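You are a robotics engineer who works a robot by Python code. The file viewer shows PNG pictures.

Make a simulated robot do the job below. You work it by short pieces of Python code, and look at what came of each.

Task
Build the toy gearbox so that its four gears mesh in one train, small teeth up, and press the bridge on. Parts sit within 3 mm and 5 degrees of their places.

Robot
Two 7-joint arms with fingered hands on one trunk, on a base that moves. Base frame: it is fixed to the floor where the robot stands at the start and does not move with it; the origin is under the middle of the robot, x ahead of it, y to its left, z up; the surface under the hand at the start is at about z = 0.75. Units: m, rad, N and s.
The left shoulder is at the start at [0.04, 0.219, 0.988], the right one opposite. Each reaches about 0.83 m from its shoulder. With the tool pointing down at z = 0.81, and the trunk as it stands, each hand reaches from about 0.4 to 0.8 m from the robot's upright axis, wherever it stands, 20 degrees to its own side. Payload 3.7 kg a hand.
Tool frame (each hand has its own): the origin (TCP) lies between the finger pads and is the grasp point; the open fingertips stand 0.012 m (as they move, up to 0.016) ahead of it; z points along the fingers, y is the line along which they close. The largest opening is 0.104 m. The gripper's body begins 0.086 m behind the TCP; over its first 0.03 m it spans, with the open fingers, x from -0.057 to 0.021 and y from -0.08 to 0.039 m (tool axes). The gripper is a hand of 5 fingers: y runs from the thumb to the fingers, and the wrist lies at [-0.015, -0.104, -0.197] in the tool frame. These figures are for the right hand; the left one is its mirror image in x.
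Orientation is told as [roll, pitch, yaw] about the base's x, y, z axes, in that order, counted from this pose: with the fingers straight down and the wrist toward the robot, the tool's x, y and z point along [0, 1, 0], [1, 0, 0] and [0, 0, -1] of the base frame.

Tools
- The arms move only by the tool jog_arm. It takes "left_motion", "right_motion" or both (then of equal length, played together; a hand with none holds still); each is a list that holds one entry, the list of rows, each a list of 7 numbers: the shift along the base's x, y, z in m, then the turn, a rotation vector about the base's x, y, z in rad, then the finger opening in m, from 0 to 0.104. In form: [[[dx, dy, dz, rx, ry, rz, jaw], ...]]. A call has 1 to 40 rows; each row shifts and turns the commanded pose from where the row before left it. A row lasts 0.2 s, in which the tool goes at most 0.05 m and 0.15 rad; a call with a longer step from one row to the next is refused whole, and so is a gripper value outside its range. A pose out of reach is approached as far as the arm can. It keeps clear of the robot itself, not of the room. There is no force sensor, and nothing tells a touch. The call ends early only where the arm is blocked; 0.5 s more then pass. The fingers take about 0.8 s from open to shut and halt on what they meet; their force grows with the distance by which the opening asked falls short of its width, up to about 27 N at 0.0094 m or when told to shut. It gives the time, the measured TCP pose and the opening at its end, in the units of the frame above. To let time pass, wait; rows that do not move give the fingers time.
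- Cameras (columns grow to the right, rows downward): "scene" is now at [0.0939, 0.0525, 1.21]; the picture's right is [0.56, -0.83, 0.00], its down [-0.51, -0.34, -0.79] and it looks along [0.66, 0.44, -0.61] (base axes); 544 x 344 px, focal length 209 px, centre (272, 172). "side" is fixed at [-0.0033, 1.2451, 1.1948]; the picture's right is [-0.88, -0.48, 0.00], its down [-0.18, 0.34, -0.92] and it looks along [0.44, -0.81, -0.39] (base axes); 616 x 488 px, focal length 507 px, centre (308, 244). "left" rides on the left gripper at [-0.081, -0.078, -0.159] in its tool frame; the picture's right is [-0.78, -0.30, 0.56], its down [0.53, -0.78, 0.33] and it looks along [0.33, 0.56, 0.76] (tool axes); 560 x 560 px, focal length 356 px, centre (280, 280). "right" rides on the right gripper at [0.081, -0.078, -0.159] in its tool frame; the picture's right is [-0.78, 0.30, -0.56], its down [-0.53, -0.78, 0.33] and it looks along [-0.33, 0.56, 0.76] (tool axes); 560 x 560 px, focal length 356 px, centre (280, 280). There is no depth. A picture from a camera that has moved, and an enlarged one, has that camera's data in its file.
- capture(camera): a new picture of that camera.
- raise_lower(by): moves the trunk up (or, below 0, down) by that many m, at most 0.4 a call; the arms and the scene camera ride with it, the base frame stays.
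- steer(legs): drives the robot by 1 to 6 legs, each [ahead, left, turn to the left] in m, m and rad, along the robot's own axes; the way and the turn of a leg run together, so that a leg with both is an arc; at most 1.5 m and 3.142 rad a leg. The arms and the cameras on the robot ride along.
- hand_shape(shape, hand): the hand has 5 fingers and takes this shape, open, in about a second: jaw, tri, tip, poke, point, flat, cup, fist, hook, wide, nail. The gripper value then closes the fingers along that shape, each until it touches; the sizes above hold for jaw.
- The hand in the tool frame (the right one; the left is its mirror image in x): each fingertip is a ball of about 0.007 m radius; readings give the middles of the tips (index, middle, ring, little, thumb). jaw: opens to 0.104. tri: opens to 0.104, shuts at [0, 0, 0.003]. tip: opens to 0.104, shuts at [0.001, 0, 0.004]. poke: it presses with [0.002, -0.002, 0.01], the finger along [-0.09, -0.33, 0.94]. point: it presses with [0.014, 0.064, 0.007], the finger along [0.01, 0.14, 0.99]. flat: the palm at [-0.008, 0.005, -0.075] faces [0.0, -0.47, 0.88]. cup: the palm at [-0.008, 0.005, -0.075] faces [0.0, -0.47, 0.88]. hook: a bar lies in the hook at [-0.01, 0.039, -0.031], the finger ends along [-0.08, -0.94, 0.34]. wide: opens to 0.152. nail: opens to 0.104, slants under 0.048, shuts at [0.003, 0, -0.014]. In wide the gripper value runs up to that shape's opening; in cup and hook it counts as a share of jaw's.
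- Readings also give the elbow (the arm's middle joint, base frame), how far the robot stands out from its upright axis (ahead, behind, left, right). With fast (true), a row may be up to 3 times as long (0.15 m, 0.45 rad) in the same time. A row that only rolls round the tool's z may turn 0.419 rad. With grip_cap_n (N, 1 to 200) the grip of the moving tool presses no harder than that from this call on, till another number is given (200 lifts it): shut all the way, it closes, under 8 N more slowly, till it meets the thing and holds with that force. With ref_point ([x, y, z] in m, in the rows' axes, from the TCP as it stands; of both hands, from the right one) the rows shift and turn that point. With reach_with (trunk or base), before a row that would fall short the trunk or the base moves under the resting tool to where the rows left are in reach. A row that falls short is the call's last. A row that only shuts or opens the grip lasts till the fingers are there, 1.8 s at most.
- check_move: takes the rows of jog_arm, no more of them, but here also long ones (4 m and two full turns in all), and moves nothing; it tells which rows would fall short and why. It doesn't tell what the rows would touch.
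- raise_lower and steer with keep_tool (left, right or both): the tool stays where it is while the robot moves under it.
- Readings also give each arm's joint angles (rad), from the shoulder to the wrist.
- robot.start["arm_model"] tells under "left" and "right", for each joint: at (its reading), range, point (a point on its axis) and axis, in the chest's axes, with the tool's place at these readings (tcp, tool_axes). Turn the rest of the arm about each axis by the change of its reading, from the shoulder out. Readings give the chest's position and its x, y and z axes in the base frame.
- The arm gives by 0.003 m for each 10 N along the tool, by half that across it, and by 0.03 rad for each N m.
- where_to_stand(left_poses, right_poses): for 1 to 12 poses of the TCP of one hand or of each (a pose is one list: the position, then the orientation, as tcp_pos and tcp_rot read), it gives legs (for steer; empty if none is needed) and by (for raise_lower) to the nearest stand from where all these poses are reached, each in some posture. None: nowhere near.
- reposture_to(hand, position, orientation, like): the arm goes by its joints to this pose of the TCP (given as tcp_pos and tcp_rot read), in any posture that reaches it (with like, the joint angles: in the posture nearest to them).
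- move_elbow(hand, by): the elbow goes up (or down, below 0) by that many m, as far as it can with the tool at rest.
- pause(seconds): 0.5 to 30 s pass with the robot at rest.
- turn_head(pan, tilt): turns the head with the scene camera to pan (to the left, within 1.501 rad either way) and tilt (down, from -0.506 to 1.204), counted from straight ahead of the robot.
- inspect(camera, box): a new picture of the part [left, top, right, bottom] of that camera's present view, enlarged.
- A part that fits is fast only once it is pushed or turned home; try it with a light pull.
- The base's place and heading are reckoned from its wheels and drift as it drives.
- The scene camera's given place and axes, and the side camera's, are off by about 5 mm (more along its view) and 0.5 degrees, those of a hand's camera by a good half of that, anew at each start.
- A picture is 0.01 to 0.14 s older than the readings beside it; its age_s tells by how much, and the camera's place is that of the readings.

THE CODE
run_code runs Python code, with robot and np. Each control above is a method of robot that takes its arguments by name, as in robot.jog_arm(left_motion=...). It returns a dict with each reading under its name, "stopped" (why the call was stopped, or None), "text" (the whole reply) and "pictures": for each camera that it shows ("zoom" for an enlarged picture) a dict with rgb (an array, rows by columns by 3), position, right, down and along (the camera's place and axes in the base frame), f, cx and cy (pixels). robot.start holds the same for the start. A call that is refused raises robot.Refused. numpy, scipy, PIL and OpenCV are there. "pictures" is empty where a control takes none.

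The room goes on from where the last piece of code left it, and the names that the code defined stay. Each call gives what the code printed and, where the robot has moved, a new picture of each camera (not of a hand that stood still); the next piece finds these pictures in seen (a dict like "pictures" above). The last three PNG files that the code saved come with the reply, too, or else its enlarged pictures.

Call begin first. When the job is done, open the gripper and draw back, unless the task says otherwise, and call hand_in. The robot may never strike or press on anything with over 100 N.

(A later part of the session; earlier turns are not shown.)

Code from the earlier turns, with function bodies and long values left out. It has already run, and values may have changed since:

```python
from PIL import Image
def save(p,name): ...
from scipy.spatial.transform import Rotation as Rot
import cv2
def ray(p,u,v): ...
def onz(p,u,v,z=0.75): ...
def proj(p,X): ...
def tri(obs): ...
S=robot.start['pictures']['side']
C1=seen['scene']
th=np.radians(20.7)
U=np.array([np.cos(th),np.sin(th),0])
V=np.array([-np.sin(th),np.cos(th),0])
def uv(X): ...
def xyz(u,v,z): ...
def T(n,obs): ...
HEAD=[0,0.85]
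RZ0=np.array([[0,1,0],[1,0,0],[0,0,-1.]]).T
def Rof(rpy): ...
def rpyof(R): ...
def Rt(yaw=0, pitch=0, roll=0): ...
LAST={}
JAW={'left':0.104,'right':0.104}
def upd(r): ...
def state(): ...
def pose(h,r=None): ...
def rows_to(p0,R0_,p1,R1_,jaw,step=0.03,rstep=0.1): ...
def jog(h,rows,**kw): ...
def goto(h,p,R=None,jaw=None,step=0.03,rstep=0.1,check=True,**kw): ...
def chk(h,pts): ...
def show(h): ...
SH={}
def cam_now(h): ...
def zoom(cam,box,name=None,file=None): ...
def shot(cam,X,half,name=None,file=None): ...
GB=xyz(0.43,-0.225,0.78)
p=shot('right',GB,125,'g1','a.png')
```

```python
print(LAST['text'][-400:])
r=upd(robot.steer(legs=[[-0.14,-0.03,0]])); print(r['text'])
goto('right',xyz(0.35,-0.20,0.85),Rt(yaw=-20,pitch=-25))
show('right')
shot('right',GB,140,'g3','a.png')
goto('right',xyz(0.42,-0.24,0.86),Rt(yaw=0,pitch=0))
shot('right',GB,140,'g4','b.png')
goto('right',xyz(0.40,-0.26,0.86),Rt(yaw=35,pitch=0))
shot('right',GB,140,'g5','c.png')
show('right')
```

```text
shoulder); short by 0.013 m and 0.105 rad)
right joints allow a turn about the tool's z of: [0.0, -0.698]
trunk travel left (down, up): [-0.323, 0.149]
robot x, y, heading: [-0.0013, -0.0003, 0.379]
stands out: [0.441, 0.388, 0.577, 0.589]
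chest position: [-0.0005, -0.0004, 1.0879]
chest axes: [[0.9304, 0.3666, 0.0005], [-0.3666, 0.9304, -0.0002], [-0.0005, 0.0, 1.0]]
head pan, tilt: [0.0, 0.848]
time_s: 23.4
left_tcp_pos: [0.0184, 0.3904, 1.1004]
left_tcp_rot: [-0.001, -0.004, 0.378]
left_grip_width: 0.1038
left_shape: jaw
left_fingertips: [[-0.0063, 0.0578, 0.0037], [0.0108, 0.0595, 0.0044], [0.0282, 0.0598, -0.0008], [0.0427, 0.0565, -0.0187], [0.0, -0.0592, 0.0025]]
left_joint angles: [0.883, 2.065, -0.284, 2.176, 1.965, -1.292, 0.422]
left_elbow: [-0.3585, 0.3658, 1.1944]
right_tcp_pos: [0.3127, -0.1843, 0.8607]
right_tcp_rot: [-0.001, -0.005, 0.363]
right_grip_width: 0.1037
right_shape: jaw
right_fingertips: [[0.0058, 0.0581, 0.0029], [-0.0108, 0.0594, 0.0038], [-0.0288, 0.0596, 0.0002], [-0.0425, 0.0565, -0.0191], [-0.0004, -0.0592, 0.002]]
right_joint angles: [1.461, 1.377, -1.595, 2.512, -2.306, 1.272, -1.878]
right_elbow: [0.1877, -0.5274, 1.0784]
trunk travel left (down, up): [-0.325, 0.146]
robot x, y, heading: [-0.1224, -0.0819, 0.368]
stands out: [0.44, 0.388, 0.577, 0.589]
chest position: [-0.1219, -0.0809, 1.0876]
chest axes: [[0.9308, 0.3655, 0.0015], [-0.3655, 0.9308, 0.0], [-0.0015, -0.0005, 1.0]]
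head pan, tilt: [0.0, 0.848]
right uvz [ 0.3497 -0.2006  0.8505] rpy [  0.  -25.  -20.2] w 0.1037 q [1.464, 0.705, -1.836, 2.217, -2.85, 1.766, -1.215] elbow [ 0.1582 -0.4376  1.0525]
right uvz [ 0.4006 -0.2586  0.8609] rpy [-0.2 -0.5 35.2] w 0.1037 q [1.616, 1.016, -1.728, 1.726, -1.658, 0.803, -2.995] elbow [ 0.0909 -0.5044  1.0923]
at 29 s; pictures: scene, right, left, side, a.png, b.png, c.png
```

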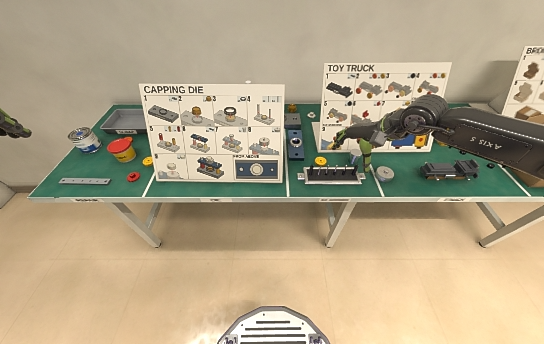

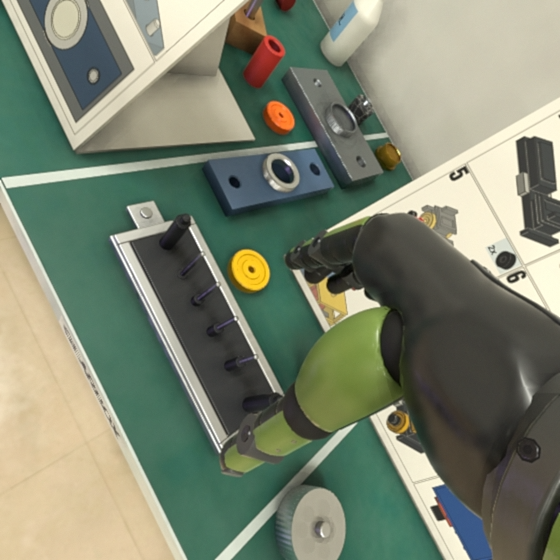

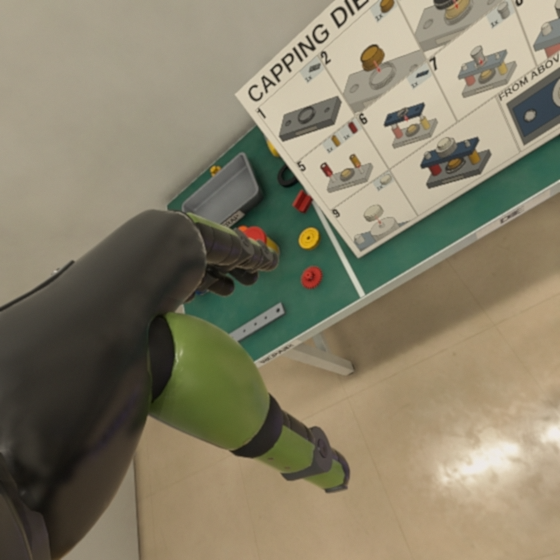

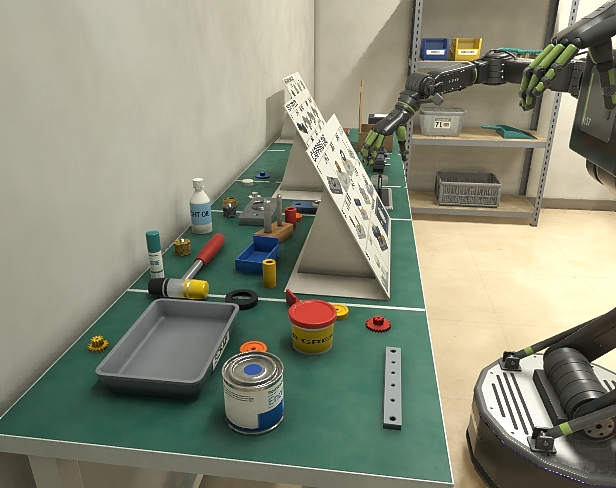

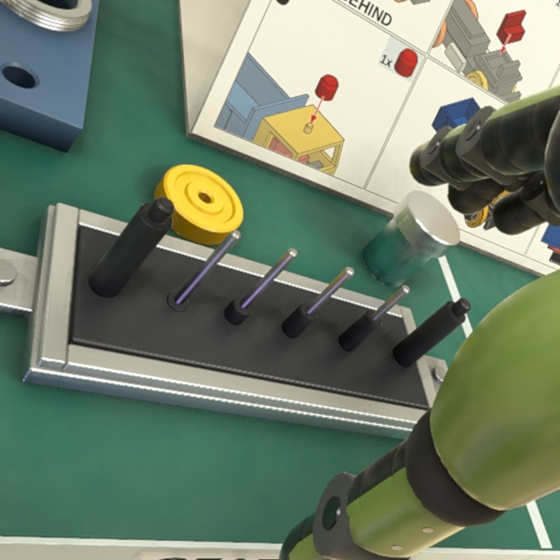

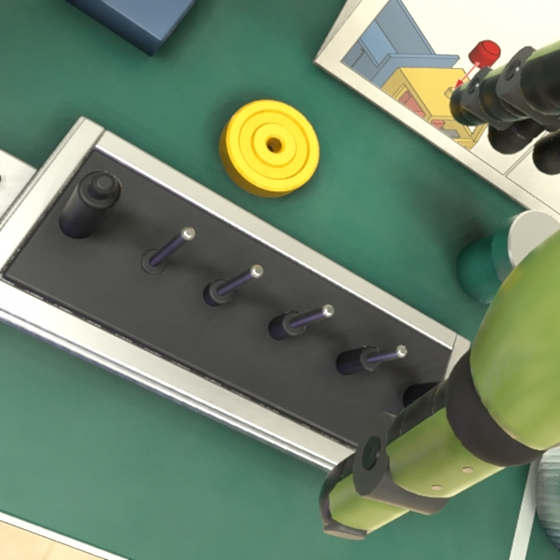

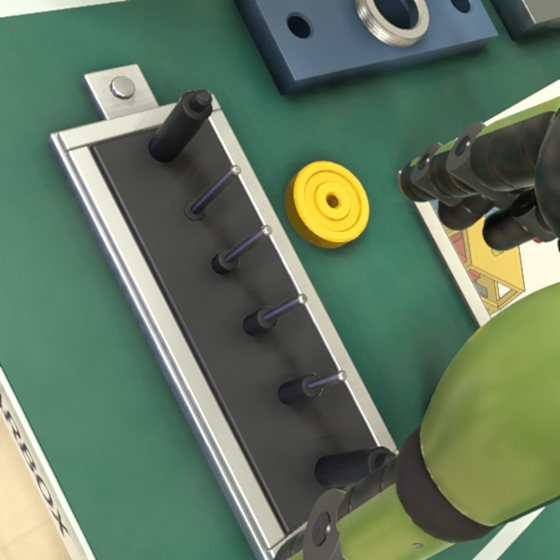

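```python
g3,g4,g5=SH['g3'],SH['g4'],SH['g5']
F={'t1':[(236,235),(188,234),(236,171)],'t2':[(293,253),(256.5,271.5),(267,230)],'t3':[(349,271),(327.5,311.5),(302,298.5)],'t4':[(406,289),(401.5,352),(341.5,375.5)],
'postL':[(163,206),(103,183),(203,98)],'yw':[(205,197),(274,145),(333,201)],
's1':[(178,301),(154,261),(194,210)],'s2':[(240,307),(223,290),(228,260)],'s3':[(304,315),(294,321),(266,317)],'s4':[(370,320),(370,357),(310,386)],
'corner':[(57,203),(82,117),None],'plate':[(79,222),(97,148),None],'plate2':[(72,341),(5,274),(91,147)],'board':[(187,134),(314,62),None]}
P={}
for k,v in F.items():
    P[k]=T(k,[(g,*q) for g,q in zip((g3,g4,g5),v) if q])
for a,b in [('postL','t1'),('t1','t2'),('t2','t3'),('t3','t4')]: print(a,b,np.linalg.norm((P[a]-P[b])[:2]))
```

```text
t1 [ 0.4562 -0.0266  0.8082] [ 0.4174 -0.1862  0.8082] [array([-1.3, -2.7]), array([-1.6,  2.9]), array([1. , 1.4])]
t2 [ 0.4643 -0.0484  0.8088] [ 0.4172 -0.2094  0.8088] [array([-1.4, -3. ]), array([-1.6,  3.3]), array([1. , 1.7])]
t3 [ 0.4736 -0.073   0.8087] [ 0.4172 -0.2357  0.8087] [array([-1.3, -2.4]), array([-1.3,  2.9]), array([1. , 1.4])]
t4 [ 0.4838 -0.1005  0.8092] [ 0.417  -0.265   0.8092] [array([-1.7, -2.5]), array([-1.2,  3.6]), array([1.4, 1.3])]
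postL [ 0.4469 -0.0006  0.81  ] [ 0.4178 -0.1585  0.81  ] [array([-0.9, -2.7]), array([-2. ,  2.3]), array([0.9, 1.7])]
yw [ 0.5218 -0.0194  0.7657] [ 0.4813 -0.2026  0.7657] [array([-0.7, -1.7]), array([-0.9,  1.7]), array([0.6, 0.9])]
s1 [ 0.4561 -0.0262  0.7682] [ 0.4174 -0.1857  0.7682] [array([-1.4, -2.9]), array([-2.2,  3.2]), array([1.5, 1.6])]
s2 [ 0.4654 -0.0483  0.7725] [ 0.4183 -0.2097  0.7725] [array([-0.9, -3. ]), array([-3.4,  2.8]), array([1.9, 2.2])]
s3 [ 0.4749 -0.0729  0.7779] [ 0.4185 -0.236   0.7779] [array([-1.5, -4.3]), array([-3.5,  3.8]), array([1.7, 3. ])]
s4 [ 0.485  -0.1005  0.7851] [ 0.4181 -0.2655  0.7851] [array([-1.5, -2.7]), array([-2.3,  3.5]), array([1.9, 1.7])]
corner [0.4718 0.0277 0.7647] [ 0.4512 -0.1409  0.7647] [array([-1.5, -1.8]), array([0.9, 2.4])]
plate [0.4692 0.017  0.7641] [ 0.4449 -0.15    0.7641] [array([0. , 0.1]), array([-0. ,  0.1])]
plate2 [ 0.4209 -0.0011  0.7653] [ 0.3933 -0.1498  0.7653] [array([-1.4, -3.5]), array([-4. ,  3.7]), array([2.2, 2.2])]
board [ 0.5712 -0.0002  0.7551] [ 0.5343 -0.2021  0.7551] [array([-0.3, -0.4]), array([0.2, 0.6])]
postL t1 0.02763687507687291
t1 t2 0.02326971697690293
t2 t3 0.026284295770808704
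t3 t4 0.029336436134182842
at 29 s; pictures: none, as the robot has not moved
```

```python
def tail(r):
    t=r['text'].split('\n'); return [l for l in t if ('short' in l or 'block' in l or 'stopp' in l or 'allow' in l)]
def goto(h,p,R=None,jaw=None,step=0.03,rstep=0.1,**kw):
    p0,R0_=pose(h)
    if R is None: R=R0_
    if jaw is None: jaw=JAW[h]
    rows=rows_to(p0,R0_,p,R,jaw,step,rstep)
    r=jog(h,rows,**kw)
    p1,R1_=pose(h)
    e=np.linalg.norm(p1-p); er=np.linalg.norm(Rot.from_matrix(R@R1_.T).as_rotvec())
    if e>0.004 or er>0.03: print('goto err %.4f %.3f'%(e,er),tail(r)); return False
    return True
CAL={'right':[],'left':[]}
def full(h):
    r=upd(robot.capture(camera=h)); p=r['pictures'][h]; p['tcp']=pose(h); p['hand']=h; return p
views=[(0.40,-0.27,0.89,25,0,0),(0.40,-0.25,0.89,0,0,0),(0.40,-0.22,0.89,-25,0,0),(0.40,-0.20,0.89,-50,0,0),(0.38,-0.20,0.90,-30,-20,0),(0.38,-0.25,0.90,0,-20,-15),(0.40,-0.25,0.90,0,0,-20),(0.40,-0.25,0.92,0,12,0),(0.38,-0.30,0.92,0,0,20),(0.38,-0.28,0.95,15,-15,10),(0.42,-0.25,1.0,0,0,0)]
for u,v,z,yw,pt,rl in views:
    goto('right',xyz(u,v,z),Rt(yw,pt,rl)); robot.pause(seconds=0.5)
    CAL['right'].append(full('right'))
ims=[p['rgb'] for p in CAL['right']]+[np.zeros_like(CAL['right'][0]['rgb'])]
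Image.fromarray(np.vstack([np.hstack(ims[i*4:i*4+4]) for i in range(3)]).astype(np.uint8)).resize((1400,1050)).save('a.png')
print(robot.capture(camera='right')['text'])
```

```text
taken
at 52 s; pictures: scene, right, side, a.png
```

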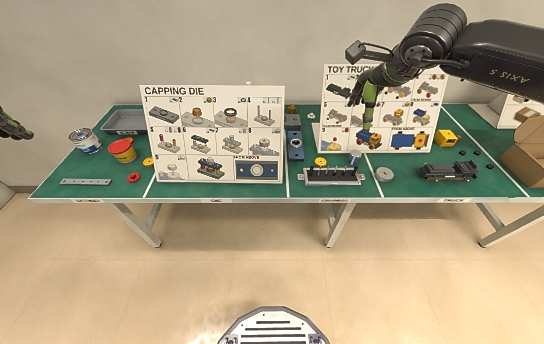

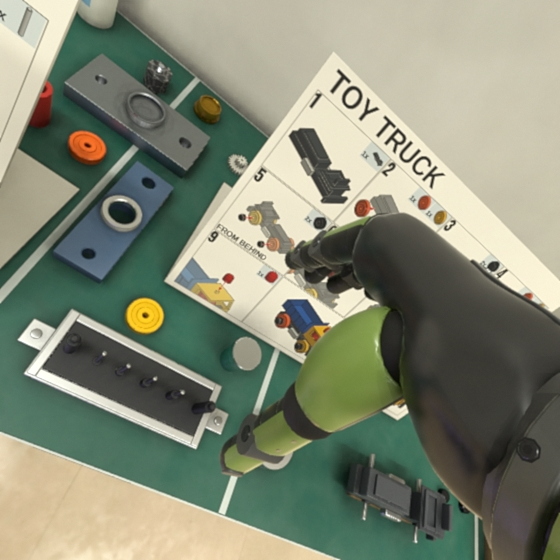

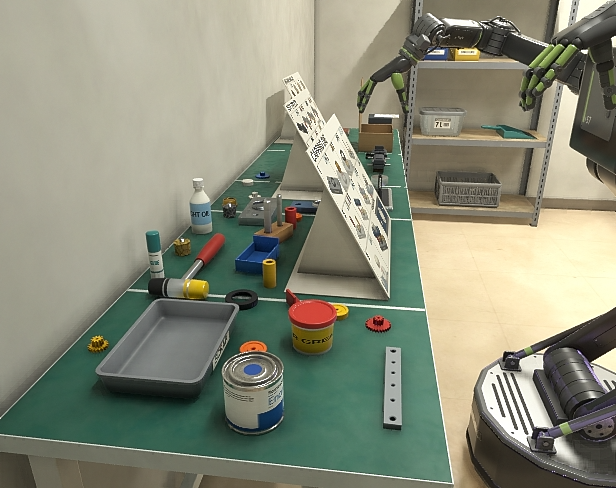

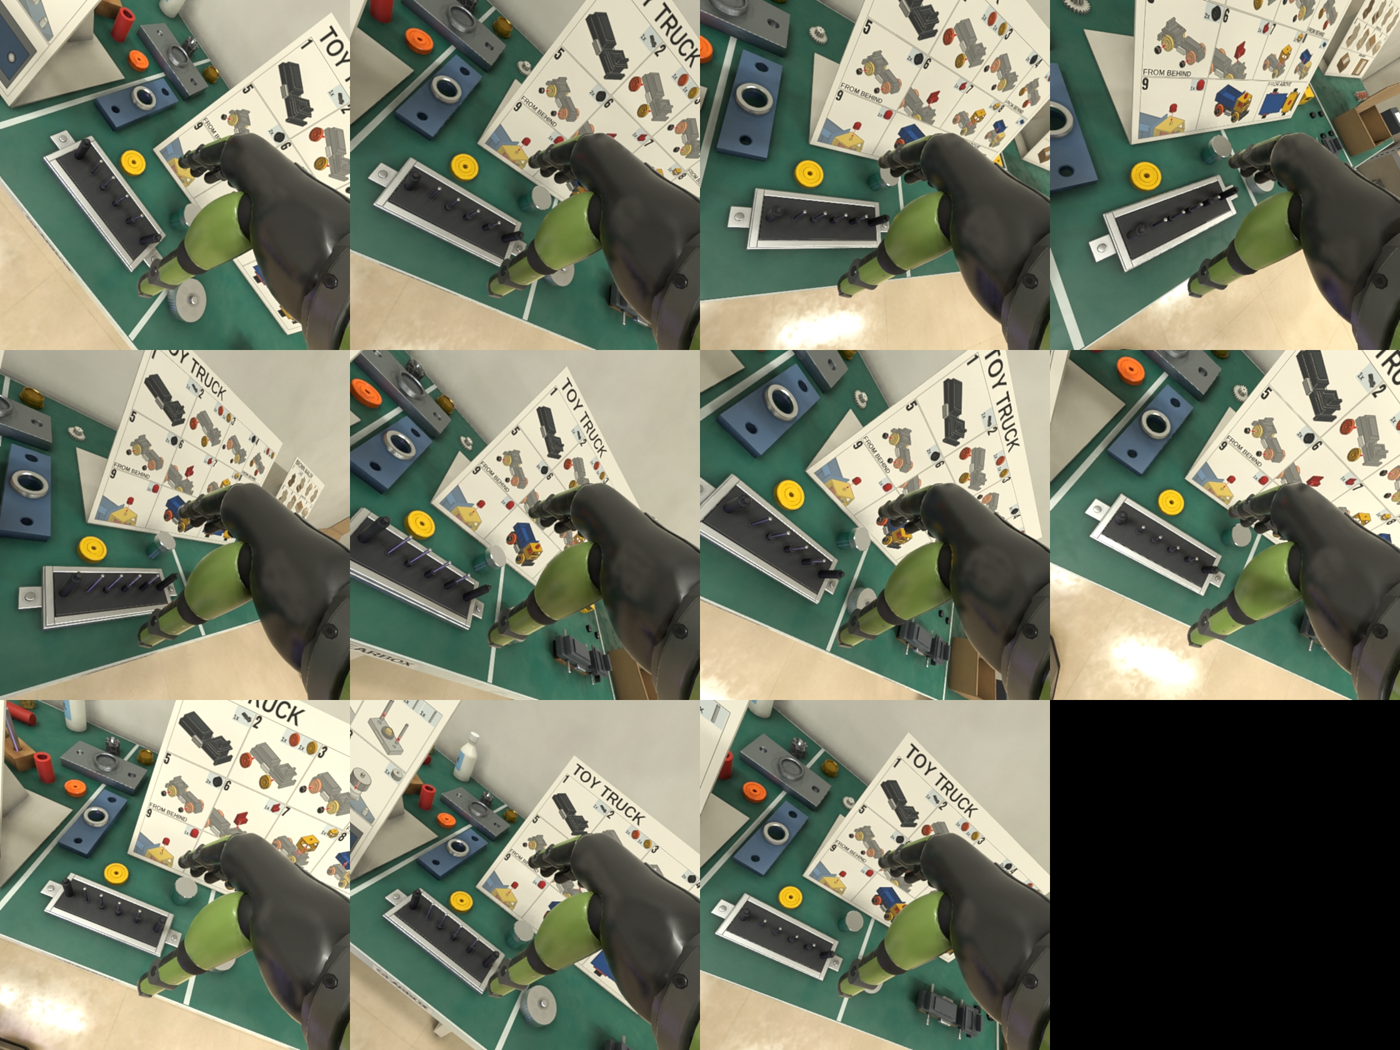

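```python
from scipy.optimize import least_squares
from scipy.sparse import lil_matrix
def camR(p):
    M=np.array([p['right'],p['down'],p['along']],float).T
    u_,_,vt=np.linalg.svd(M); return u_@vt
def handmask(h):
    m=np.full((560,560),255,np.uint8)
    poly=np.array([(275,245),(370,200),(440,200),(560,290),(560,560),(480,560),(390,420),(240,490),(210,470),(215,440),(290,380),(320,320),(280,285)])
    if h=='left': poly[:,0]=560-poly[:,0]
    cv2.fillPoly(m,[poly],0); return m
def tracks(pics,h,tol=8):
    sift=cv2.SIFT_create(contrastThreshold=0.02); K=[];D=[]
    m=cv2.resize(handmask(h),(1120,1120))
    for p in pics:
        g=cv2.resize(cv2.cvtColor(np.asarray(p['rgb']).astype(np.uint8),cv2.COLOR_RGB2GRAY),(1120,1120),interpolation=cv2.INTER_CUBIC)
        k,d=sift.detectAndCompute(g,m); K.append((np.array([q.pt for q in k])+0.5-0.25)/2); D.append(d)
    par={}
    def find(a):
        while par.setdefault(a,a)!=a: a=par[a]
        return a
    bf=cv2.BFMatcher()
    for i in range(len(pics)):
        for j in range(i+1,len(pics)):
            for a,b in bf.knnMatch(D[i],D[j],k=2):
                if a.distance<0.7*b.distance:
                    X,e=tri([(pics[i],*K[i][a.queryIdx]),(pics[j],*K[j][a.trainIdx])])
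                    if np.abs(e).max()<tol and 0.7<X[2]<1.1: par[find((i,a.queryIdx))]=find((j,a.trainIdx))
    G={}
    for a in list(par): G.setdefault(find(a),[]).append(a)
    out=[]
    for g in G.values():
        if len(g)>=4 and len({i for i,_ in g})==len(g):
            X,e=tri([(pics[i],*K[i][k]) for i,k in g])
            if np.abs(e).max()<tol: out.append((X,[(i,K[i][k]) for i,k in g]))
    return out
def BA(pics,tr,sp=0.0003,sr=0.0015,spx=0.5):
    n=len(pics);m=len(tr)
    Rs=np.array([camR(p) for p in pics]);Ps=np.array([p['position'] for p in pics])
    vi=np.array([i for t in tr for i,_ in t[1]]);pi=np.array([k for k,t in enumerate(tr) for _ in t[1]]);ob=np.array([q for t in tr for _,q in t[1]])
    f=pics[0]['f']
    def res(x):
        d=x[:6];w=x[6:6+6*n].reshape(n,6);X=x[6+6*n:].reshape(m,3)
        Rc=Rs@Rot.from_rotvec(d[3:]+w[:,3:]).as_matrix()
        # pose noise turns about the TCP, 0.19 m ahead of the camera
        Pc=Ps+np.einsum('nij,nj->ni',Rs,d[:3]+w[:,:3]-np.cross(w[:,3:],[0,0.034,0.19]))
        q=np.einsum('nji,nj->ni',Rc[vi],X[pi]-Pc[vi])
        e=(280+f*q[:,:2]/q[:,2:]-ob)/spx
        e=e/np.sqrt(np.sqrt(1+(e**2).sum(1,keepdims=True)/2))
        return np.r_[e.ravel(),(w/([sp]*3+[sr]*3)).ravel(),d/([0.004]*3+[0.006]*3)]
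    N=6+6*n+3*m; J=lil_matrix((2*len(vi)+6*n+6,N),dtype=int)
    for k,(i,j) in enumerate(zip(vi,pi)):
        J[2*k:2*k+2,:6]=1;J[2*k:2*k+2,6+6*i:12+6*i]=1;J[2*k:2*k+2,6+6*n+3*j:9+6*n+3*j]=1
    for k in range(6*n): J[2*len(vi)+k,6+k]=1
    for k in range(6): J[2*len(vi)+6*n+k,k]=1
    x0=np.r_[np.zeros(6+6*n),np.array([t[0] for t in tr]).ravel()]
    from scipy.optimize._numdiff import approx_derivative,group_columns
    import scipy.sparse as sps, scipy.sparse.linalg as spl
    J=J.tocsr();gr=group_columns(J);x=x0
    for it in range(15):
        r=res(x);A=approx_derivative(res,x,method='2-point',abs_step=1e-7,sparsity=(J,gr))
        Hh=(A.T@A+1e-3*sps.eye(N)).tocsc(); x=x-spl.spsolve(Hh,A.T@r)
    r=res(x); sd=[np.sqrt(spl.spsolve(Hh,np.eye(N)[k])[k]) for k in range(6)]
    print('n',m,'obs',len(vi),'median px',np.median(np.abs(r[:2*len(vi)]))*spx,'delta',x[:6]*1000,'sd',np.array(sd)*1000)
    print('view noise',(x[6:6+6*n].reshape(n,6)*1000).round(2))
    return x[:6],x[6+6*n:].reshape(m,3)
import time;t0=time.time()
trR=tracks(CAL['right'],'right'); print(len(trR),time.time()-t0)
dR,XR=BA(CAL['right'],trR[:400]); print(time.time()-t0)
```

```text
699 9.85294795036316
n 400 obs 2560 median px 0.09366688100220648 delta [-0.3968  1.6043 -3.5116 -0.0277 -2.2877 -2.0612] sd [0.5303 0.4835 0.8545 1.4952 1.5198 1.7037]
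view noise [[-0.3  -0.33  0.34  0.89 -1.79 -0.89]
 [ 0.56 -0.53  0.52  0.11  1.69  0.39]
 [ 0.42 -0.28 -0.46  0.46  0.95 -1.  ]
 [-0.31 -0.26  0.17  0.16 -0.25 -0.51]
 [-0.53 -0.11 -0.28 -1.23 -2.24 -0.1 ]
 [ 0.48  0.79 -0.41 -0.94  1.64 -0.73]
 [-0.07  0.63 -0.39  0.02 -0.38  1.51]
 [ 0.09  0.54  0.2  -1.14  1.37  0.33]
 [ 0.32  0.07 -0.06  1.02  0.78 -1.08]
 [-0.37 -0.47  0.1   0.68 -1.35  1.21]
 [-0.28 -0.04  0.25 -0.01 -0.55  0.74]]
10.903170108795166
at 52 s; pictures: none, as the robot has not moved
```

```python
DEL={'right':dR,'left':np.zeros(6)}
def fix(p,h):
    if p.get('fixed'): return p
    p=dict(p);R=camR(p);d=DEL[h]
    p['raw']=(np.array(p['position']),R)
    p['position']=np.array(p['position'])+R@d[:3]; R2=R@Rot.from_rotvec(d[3:]).as_matrix()
    p['right'],p['down'],p['along']=R2.T; p['fixed']=True; p['hand']=h
    return p
def zoom(cam,box,name=None,file=None):
    r=robot.inspect(camera=cam,box=[float(b) for b in box]); p=r['pictures']['zoom']
    if cam in('left','right'): p=fix(p,cam); p['tcp']=pose(cam)
    if name: SH[name]=p
    if file: save(p,file)
    return p
def cam_now(h):
    p=robot.capture(camera=h)['pictures'][h]
    return fix(p,h) if h in DEL else p
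def settle(t=0.5): return upd(robot.pause(seconds=t))
P={}
for k,v in F.items():
    P[k]=T(k,[(fix(g,'right'),*q) for g,q in zip((g3,g4,g5),v) if q])
goto('right',xyz(0.42,-0.25,1.08),Rt(-30))
upd(robot.raise_lower(by=0.13))
def drive_to(u,v,yaw=0,**kw):
    x,y,hd=LAST['robot x, y, heading']; d=xyz(u,v,0)[:2]-[x,y]
    a=np.cos(hd)*d[0]+np.sin(hd)*d[1]; l=-np.sin(hd)*d[0]+np.cos(hd)*d[1]; dt=th+np.radians(yaw)-hd
    legs=[[float(a),float(l),0.]]
    if abs(dt)>0.03: legs.append([0.,0.,float(dt)])
    r=upd(robot.steer(legs=legs,**kw)); x,y,hd=LAST['robot x, y, heading']
    print('base',uv(np.array([x,y,0])),np.degrees(hd-th),r['stopped'],tail(r))
drive_to(0.10,-0.05)
show('right')
goto('right',xyz(0.74,-0.36,1.16),Rt(-60),step=0.04); settle()
show('right')
```

```text
t1 [ 0.4549 -0.0268  0.8056] [ 0.4161 -0.1859  0.8056] [array([-0.5, -1. ]), array([0.1, 0.7]), array([-0.3,  0.4])]
t2 [ 0.4633 -0.049   0.8061] [ 0.416  -0.2096  0.8061] [array([-0.5, -1.3]), array([-0.2,  0.9]), array([-0.2,  0.7])]
t3 [ 0.4728 -0.0741  0.806 ] [ 0.4161 -0.2364  0.806 ] [array([-0.3, -0.8]), array([-0.1,  0.4]), array([-0.2,  0.5])]
t4 [ 0.4833 -0.1021  0.8065] [ 0.416  -0.2664  0.8065] [array([-0.6, -0.9]), array([-0.2,  1.1]), array([0.2, 0.4])]
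postL [ 0.4453 -0.0003  0.8075] [ 0.4164 -0.1577  0.8075] [array([-0.2, -1.1]), array([-0. ,  0.3]), array([-0.4,  0.6])]
yw [ 0.5218 -0.0193  0.762 ] [ 0.4813 -0.2025  0.762 ] [array([-0.2, -0.5]), array([0.3, 0.3]), array([-0.3,  0.2])]
s1 [ 0.4546 -0.0264  0.7649] [ 0.4159 -0.1854  0.7649] [array([-0.6, -1.2]), array([-0.5,  1.3]), array([0.4, 0.5])]
s2 [ 0.4643 -0.0489  0.7693] [ 0.417  -0.2099  0.7693] [array([-0.1, -1.3]), array([-1.9,  0.8]), array([0.8, 1.3])]
s3 [ 0.4741 -0.0739  0.7747] [ 0.4173 -0.2367  0.7747] [array([-0.6, -2.6]), array([-2.2,  1.6]), array([0.6, 2.1])]
s4 [ 0.4844 -0.1022  0.7819] [ 0.4171 -0.2668  0.7819] [array([-0.4, -1.2]), array([-1.2,  1.2]), array([0.8, 0.9])]
corner [0.4693 0.0285 0.7629] [ 0.4491 -0.1392  0.7629] [array([-0.8, -1. ]), array([0.5, 1.2])]
plate [0.4667 0.0176 0.7623] [ 0.4428 -0.1485  0.7623] [array([0.7, 0.9]), array([-0.5, -1.1])]
plate2 [ 0.4186 -0.001   0.7623] [ 0.3912 -0.1489  0.7623] [array([-0.7, -1.5]), array([-1.7,  1.7]), array([1. , 0.9])]
board [0.5706 0.0005 0.7523] [ 0.534  -0.2013  0.7523] [array([0.2, 0.2]), array([-0.1, -0.3])]
base [ 0.1007 -0.0441  0.    ] 1.1296919944843649 None []
right uvz [ 0.6661 -0.2607  1.2098] rpy [ -0.5  -0.1 -29.9] w 0.1037 q [2.173, 0.642, -1.833, 1.55, -1.737, 1.58, -1.773] elbow [ 0.3708 -0.4375  1.3623]
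right uvz [ 0.739  -0.3589  1.1602] rpy [  0.3  -0.1 -59.9] w 0.1037 q [2.011, 0.525, -1.937, 1.073, -1.824, 1.611, -1.62] elbow [ 0.4069 -0.3999  1.3309]
at 60 s; pictures: scene, right, left, side
```

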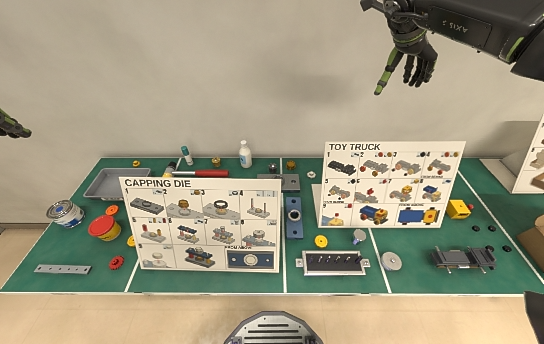

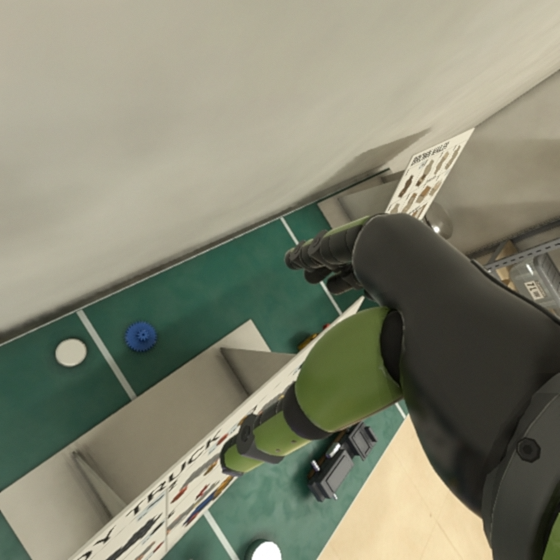

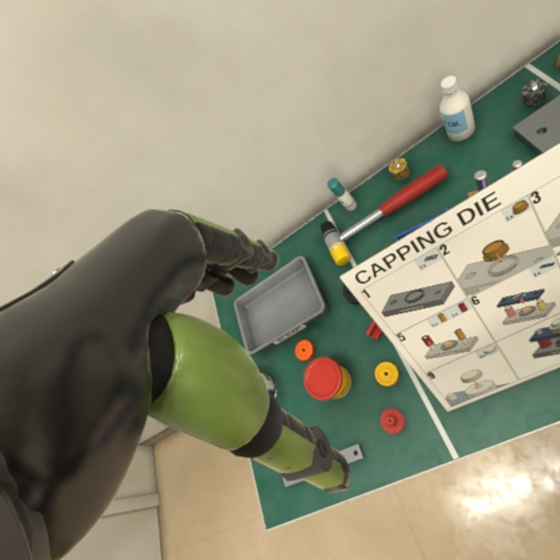

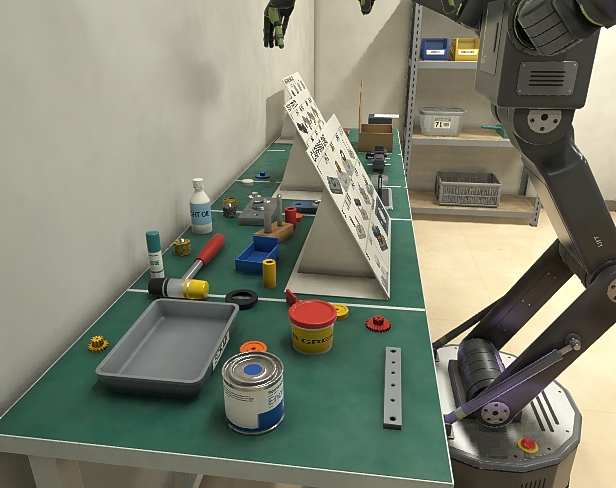

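```python
B1=cam_now('right');C2=seen['scene']
for n,(u,v) in dict(blue=(141,337),cap=(71,352),pl1=(0,492),pl2=(250,320),st1=(76,453),st2=(221,349),back1=(80,311),back2=(283,217)).items(): print(n,uv(onz(B1,u,v,0.753)))
shot('right',onz(B1,141,337,0.755),30,'blue1','a.png')
goto('right',xyz(0.74,-0.20,1.12),Rt(-50,0,0),step=0.04); settle()
B2=cam_now('right'); save(B2,'c.png')
shot('right',xyz(0.77,-0.205,0.755),30,'white1','b.png')
```

```text
blue [ 0.8021 -0.4279  0.753 ]
cap [ 0.8316 -0.3375  0.753 ]
pl1 [ 0.7269 -0.2045  0.753 ]
pl2 [ 0.729  -0.6135  0.753 ]
st1 [ 0.7132 -0.2829  0.753 ]
st2 [ 0.7156 -0.5317  0.753 ]
back1 [ 0.8784 -0.3743  0.753 ]
back2 [ 0.8815 -0.8346  0.753 ]
at 62 s; pictures: scene, right, side, a.png, c.png, b.png
```

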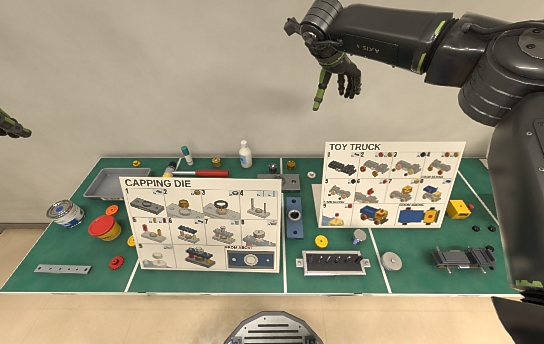

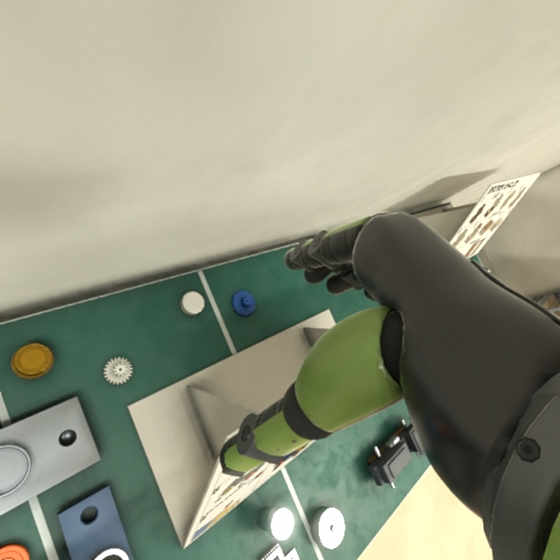

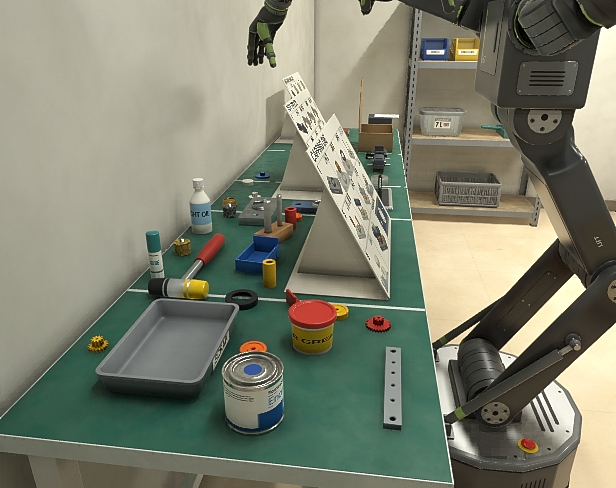

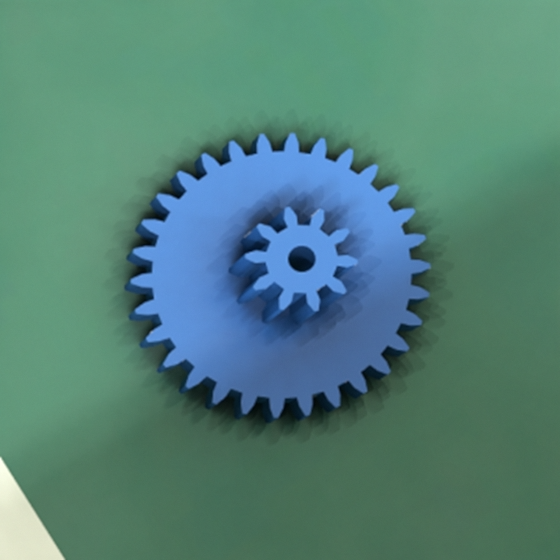

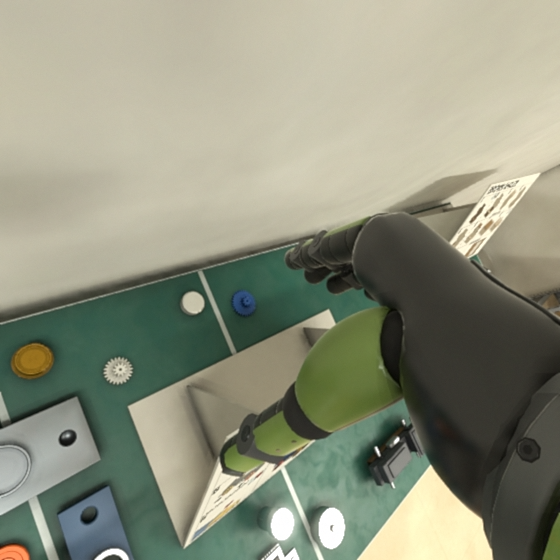

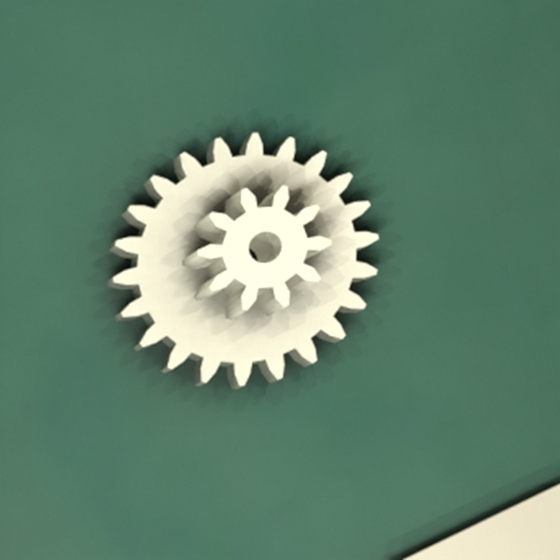

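```python
def rect(p,c,z,half=0.03,n=480):
    # top view in table frame: up=+u, left=+v
    s=np.linspace(half,-half,n); uu,vv=np.meshgrid(s,s,indexing='ij')
    X=np.array([c[0],c[1],z])+uu[...,None]*U+vv[...,None]*V
    q=proj(p,X).astype(np.float32)-0.5
    return cv2.remap(np.asarray(p['rgb']).astype(np.uint8),q[...,0],q[...,1],cv2.INTER_CUBIC)
def ring(p,c,z,r,n=720):
    a=np.arange(n)*2*np.pi/n
    X=np.array([c[0],c[1],z])+r*(np.cos(a)[:,None]*U+np.sin(a)[:,None]*V)
    q=proj(p,X).astype(np.float32)-0.5
    return cv2.remap(np.asarray(p['rgb']).astype(np.float32),q[None,:,0],q[None,:,1],cv2.INTER_LINEAR)[0]
def count(p,c,z):
    best=[]
    for r in np.arange(0.011,0.027,0.0005):
        g=ring(p,c,z,r); f=np.abs(np.fft.rfft(g,axis=0)).sum(1)/720; f[:13]=0
        best.append((round(f.max(),1),int(f.argmax()),round(r*1000,1)))
    return sorted(best)[-3:]
b=SH['blue1'];w=SH['white1']
cb=onz(b,281,266+4,0.754);cw=onz(w,247,259,0.754)
print(uv(cb),count(b,cb,0.754),uv(cw),count(w,cw,0.754))
for nm,p,c,(u,v) in(('blue',b,cb,(301.5,258.5)),('white',w,cw,(265,247))):
    o,d=ray(p,u,v); t=((c-o)[:2]@d[:2])/(d[:2]@d[:2]); print(nm,'pinion top',uv(o+t*d))
Image.fromarray(np.hstack([rect(b,cb,0.754),rect(w,cw,0.754)])).save('a.png')
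zoom('side',[245,163,280,191],'sb','b.png')
zoom('side',[357,307,399,340],'sr','c.png')
T('truck TL',[(C2,326,141),(B2,240,431)]);T('truck TR',[(C2,466,141),(B1,364,296)])
```

```text
[ 0.8034 -0.4285  0.754 ] [(np.float32(60.5), 30, np.float64(21.5)), (np.float32(61.2), 30, np.float64(22.0)), (np.float32(64.7), 29, np.float64(21.0))] [ 0.7741 -0.2021  0.754 ] [(np.float32(168.1), 22, np.float64(16.5)), (np.float32(177.9), 22, np.float64(15.5)), (np.float32(178.1), 22, np.float64(16.0))]
blue pinion top [ 0.8027 -0.4286  0.7652]
white pinion top [ 0.7742 -0.2021  0.7662]
truck TL [0.712  0.055  1.0204] [ 0.6855 -0.2002  1.0204] [array([ 1.8, -0.7]), array([-6.7,  4. ])]
truck TR [ 0.8609 -0.3254  1.0209] [ 0.6903 -0.6087  1.0209] [array([ 0.3, -0.1]), array([-0.5,  0.2])]
at 62 s; pictures: a.png, b.png, c.png
```

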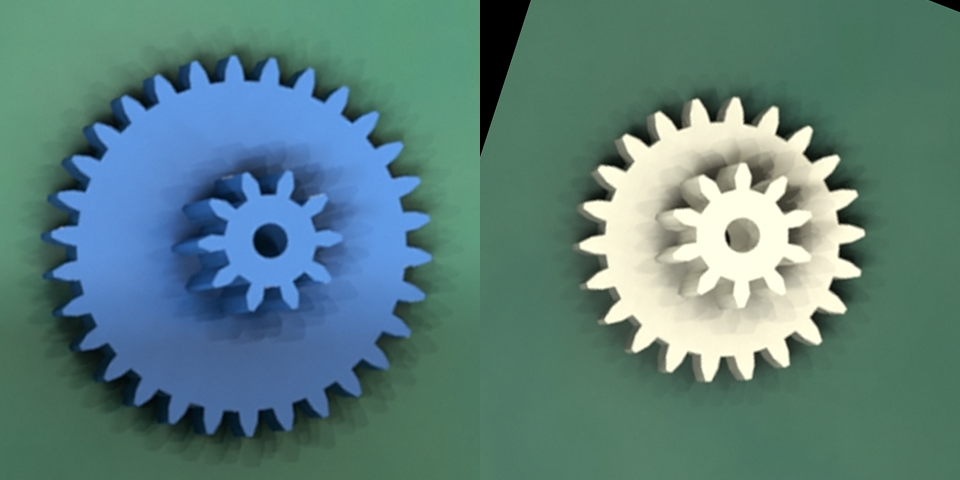

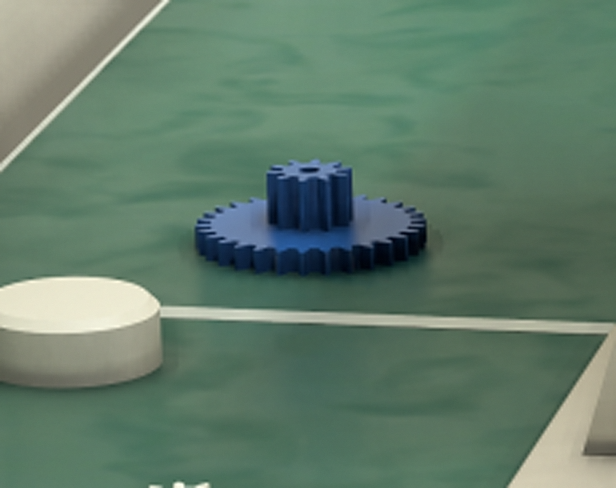

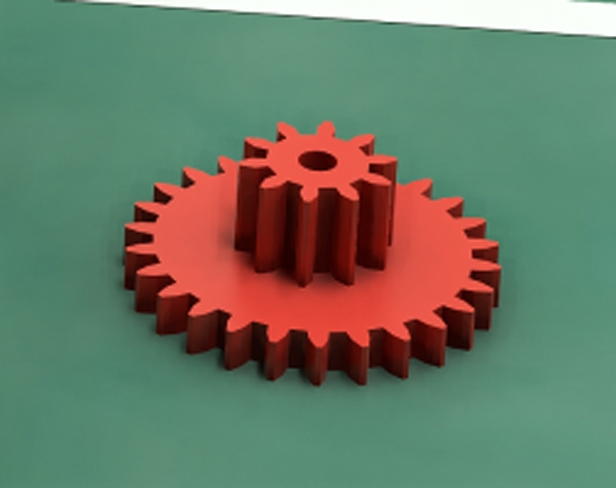

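```python
for n,(p,u,v) in dict(a=(B1,80,304),b=(B1,283,212),c=(B2,200,262),d=(B2,0,312)).items(): print(n,uv(onz(p,u,v,0.75)),uv(onz(p,u,v,0.0)),uv(onz(p,u,v,0.1)))
zoom('right',[140,220,260,340],None,'a.png')
goto('right',xyz(0.60,-0.25,1.16),Rt(-30,0,0),step=0.04)
ims=[]
for s in ['tip','tri']:
    r=upd(robot.hand_shape(shape=s,hand='right')); print(s,r['right_grip_width'],r['right_fingertips'])
    for j in (0.04,0.018):
        r=jog('right',[[0,0,0,0,0,0,j]]); r=settle(); print(j,r['right_grip_width'],r['right_fingertips'])
    ims.append(np.hstack([cam_now('right')['rgb'][108:452],zoom('scene',[270,0,430,101])['rgb']]))
Image.fromarray(np.vstack(ims).astype(np.uint8)).save('b.png')
```

```text
a [ 0.8883 -0.3799  0.75  ] [ 1.0448 -0.5539  0.    ] [ 1.0239 -0.5307  0.1   ]
b [ 0.8927 -0.8463  0.75  ] [ 1.0548 -1.6316  0.    ] [ 1.0332 -1.5269  0.1   ]
c [ 0.8947 -0.3817  0.75  ] [ 1.0992 -0.8024 -0.    ] [ 1.0719 -0.7463  0.1   ]
d [ 0.8938 -0.1034  0.75  ] [ 1.0969 -0.1308  0.    ] [ 1.0698 -0.1272  0.1   ]
tip 0.1031 [[0.0014, 0.058, 0.0027], [-0.0088, -0.0038, -0.0457], [-0.0254, -0.0073, -0.0531], [-0.0374, -0.009, -0.0568], [-0.0004, -0.0592, 0.002]]
0.04 0.0393 [[-0.0001, 0.0262, 0.0039], [-0.0095, -0.0036, -0.0471], [-0.0247, -0.0073, -0.0551], [-0.0357, -0.0084, -0.0616], [-0.0001, -0.0279, 0.0022]]
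0.018 0.0184 [[0.0001, 0.016, 0.0042], [-0.008, -0.0034, -0.0469], [-0.0247, -0.0073, -0.0551], [-0.0372, -0.0082, -0.0625], [-0.0002, -0.0177, 0.0034]]
tri 0.1006 [[0.0085, 0.0564, 0.0037], [-0.0102, 0.0538, 0.0048], [-0.0247, -0.0073, -0.0551], [-0.0372, -0.0082, -0.0625], [0.0001, -0.0583, 0.0022]]
0.04 0.0401 [[0.0088, 0.0274, 0.0044], [-0.0094, 0.0271, 0.0043], [-0.0247, -0.0073, -0.0551], [-0.0367, -0.0078, -0.0615], [-0.0008, -0.0277, 0.0033]]
0.018 0.0167 [[0.0074, 0.016, 0.0035], [-0.0083, 0.0162, 0.0042], [-0.0246, -0.0067, -0.0565], [-0.0368, -0.0086, -0.0619], [-0.0002, -0.0167, 0.0035]]
at 74 s; pictures: scene, right, side, a.png, b.png
```

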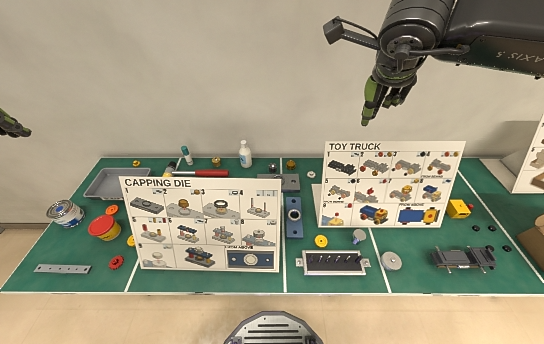

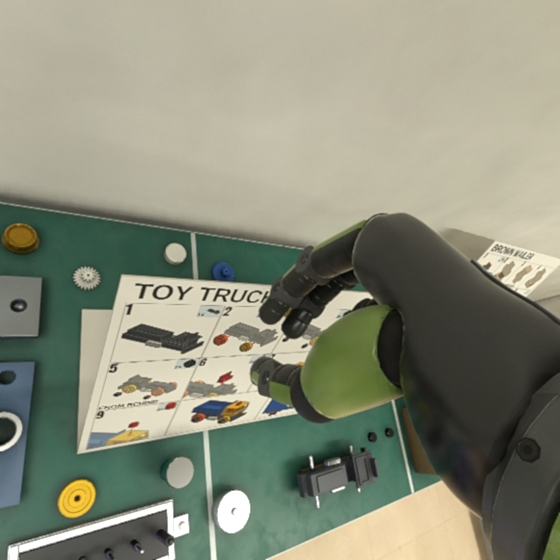

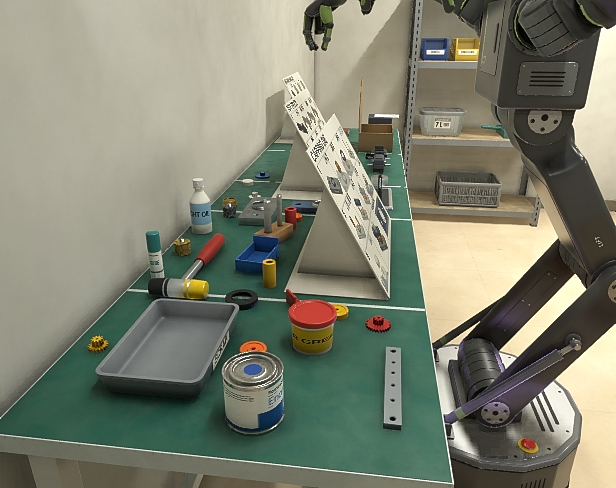

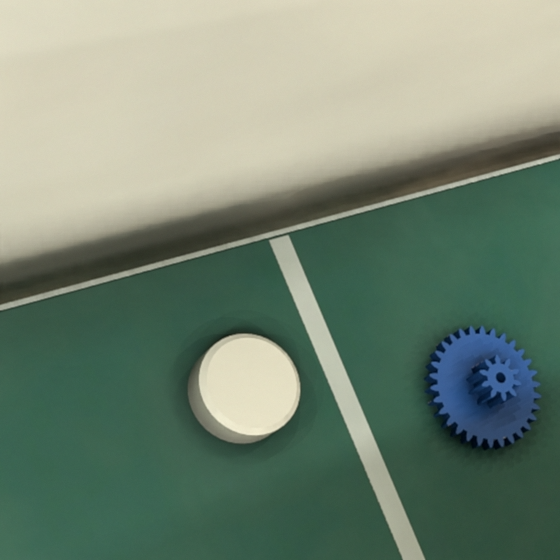

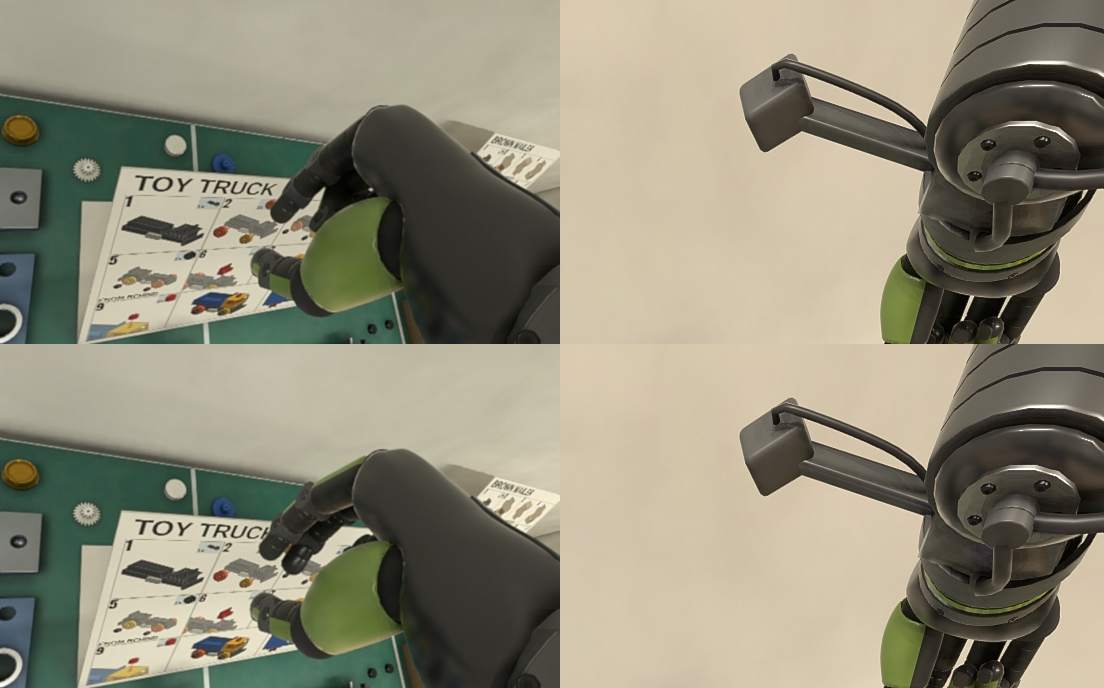

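```python
from scipy.spatial import cKDTree
AM=robot.start['arm_model']
print('mailer BL',uv(onz(C1,482,160)),uv(onz(C2,513,193)))
T('mailer TL',[(C1,505,87),(B1,414,153)])
def rotm(a,t):
    a=np.asarray(a)/np.linalg.norm(a);K=np.array([[0,-a[2],a[1]],[a[2],0,-a[0]],[-a[1],a[0],0]]);return np.eye(3)+np.sin(t)*K+(1-np.cos(t))*K@K
def fk(h,q,cp,cR):
    m=AM[h];R=np.array(cR,float);t=np.array(cp,float);pts=[];ax=[]
    for i in range(7):
        p=np.array(m['point'][i]);a=np.array(m['axis'][i]);pts.append(R@p+t);ax.append(R@a)
        Ri=rotm(a,q[i]-m['at'][i]);t=t+R@(p-Ri@p);R=R@Ri
    return R@np.array(m['tcp'])+t,R@np.array(m['tool_axes']).T,np.array(pts),np.array(ax)
def chest(): return np.array(LAST['chest position']),np.array(LAST['chest axes']).T
for h in('left','right'):
    p,R,pts,ax=fk(h,LAST[h+'_joint angles'],*chest()); print(p-pose(h)[0],Rot.from_matrix(R@pose(h)[1].T).as_rotvec(),pts[3]-LAST[h+'_elbow'])
def quad(a,b,c,s=0.01):
    a,b,c=map(np.array,(a,b,c));n=int(np.linalg.norm(b-a)/s)+2;m=int(np.linalg.norm(c-a)/s)+2
    i,j=np.meshgrid(np.linspace(0,1,n),np.linspace(0,1,m));return a+i.reshape(-1,1)*(b-a)+j.reshape(-1,1)*(c-a)
def board(u0,u1,z1,v0,v1,fins):
    o=[quad((u0,v0,0.752),(u1,v0,z1),(u0,v1,0.752))]
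    for v in fins:
        for t in np.linspace(0,1,22):
            z=0.752+t*0.23; ua=u0+(u1-u0)*(z-0.752)/(z1-0.752); ub=(u0+0.185)*(1-t)+t*(u0+(u1-u0)*0.23/(z1-0.752))
            o.append(np.array([(u,v,z) for u in np.linspace(ua,ub,15)]))
    return np.vstack(o)
def cyl(u,v,r,h): return np.array([(u+r*np.cos(a),v+r*np.sin(a),0.75+z) for a in np.linspace(0,6.28,14) for z in np.linspace(0,h,8)])
OB={'truck':board(0.534,0.690,1.023,-0.612,-0.198,(-0.283,-0.532)),'capb':board(0.392,0.548,1.018,-0.07,0.368,(0.02,0.28)),
    'mailer':board(0.68,0.84,1.03,-1.45,-1.0,()),'oil':cyl(*uv(onz(S,203,232))[:2],0.025,0.13),'glue':cyl(*uv(onz(S,157,282))[:2],0.012,0.1)}
def mktree():
    global TREE,OBN
    TREE=cKDTree(np.vstack(list(OB.values())));OBN=np.concatenate([[k]*len(v) for k,v in OB.items()])
mktree()
WALL=0.89
HS=[((0.086,-0.086,-0.168),0.028),((0.04,-0.08,-0.15),0.02)]+[((x,y,z),0.024) for x in(-0.036,0.002) for y,z in((-0.055,-0.115),(-0.02,-0.105),(0.014,-0.085),(0.014,-0.05),(-0.03,-0.075))]+[((0,y,z),0.013) for y in(-0.03,0.03) for z in(-0.03,-0.005)]
def spheres(h,q,cp,cR):
    p,R,pts,ax=fk(h,q,cp,cR);sx=1 if h=='right' else -1
    C=[p+R@np.array([sx*c[0],c[1],c[2]]) for c,_ in HS];r=[x for _,x in HS];n=['cam']*2+['hand']*10+['fing']*4
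    for t in np.linspace(0,1,6): C.append(pts[1]+(pts[3]-pts[1])*t);r.append(0.065);n.append('upper')
    for t in np.linspace(0.1,0.9,7): C.append(pts[3]+(pts[5]-pts[3])*t);r.append(0.058-0.015*t);n.append('fore')
    for t in(-0.025,0.025): C.append(pts[5]+ax[5]*t);r.append(0.048);n.append('wrist')
    for t in(0.0,0.035): C.append(pts[6]+(pts[6]-pts[5])/0.055*t);r.append(0.038);n.append('wb')
    C=np.array(C);return np.c_[C@U,C@V,C[:,2]],np.array(r),n,p,R
def clear(h,q,cp,cR,verbose=False):
    C,r,n,p,R=spheres(h,q,cp,cR);d,i=TREE.query(C);d=d-r;w=WALL-C[:,0]-r
    if verbose:
        k=d.argmin();j=w.argmin();print('clear %.3f %s-%s; wall %.3f %s'%(d[k],n[k],OBN[i[k]],w[j],n[j]))
    return np.minimum(d,w)
def clr(h): return clear(h,LAST[h+'_joint angles'],*chest(),True).min()
clr('right');clr('left')
print(uv(onz(S,203,232)),uv(onz(S,157,282)))
```

```text
mailer BL [ 0.6956 -0.9849  0.75  ] [ 0.7026 -0.9861  0.75  ]
mailer TL [ 1.1303 -0.6183  1.0144] [ 0.8388 -0.9779  1.0144] [array([-0.3,  0.2]), array([ 0.5, -0.3])]
[ 0.0008 -0.0005  0.0009] [0.0026 0.0015 0.0007] [ 0.0023 -0.0019  0.0034]
[ 0.0002 -0.0011  0.0003] [ 0.0033 -0.0011  0.0018] [0.003  0.0006 0.0004]
clear 0.144 fing-truck; wall 0.253 fing
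clear 0.236 fing-capb; wall 0.450 fing
[0.8381 0.0809 0.75  ] [0.8409 0.3452 0.75  ]
at 74 s; pictures: none, as the robot has not moved
```

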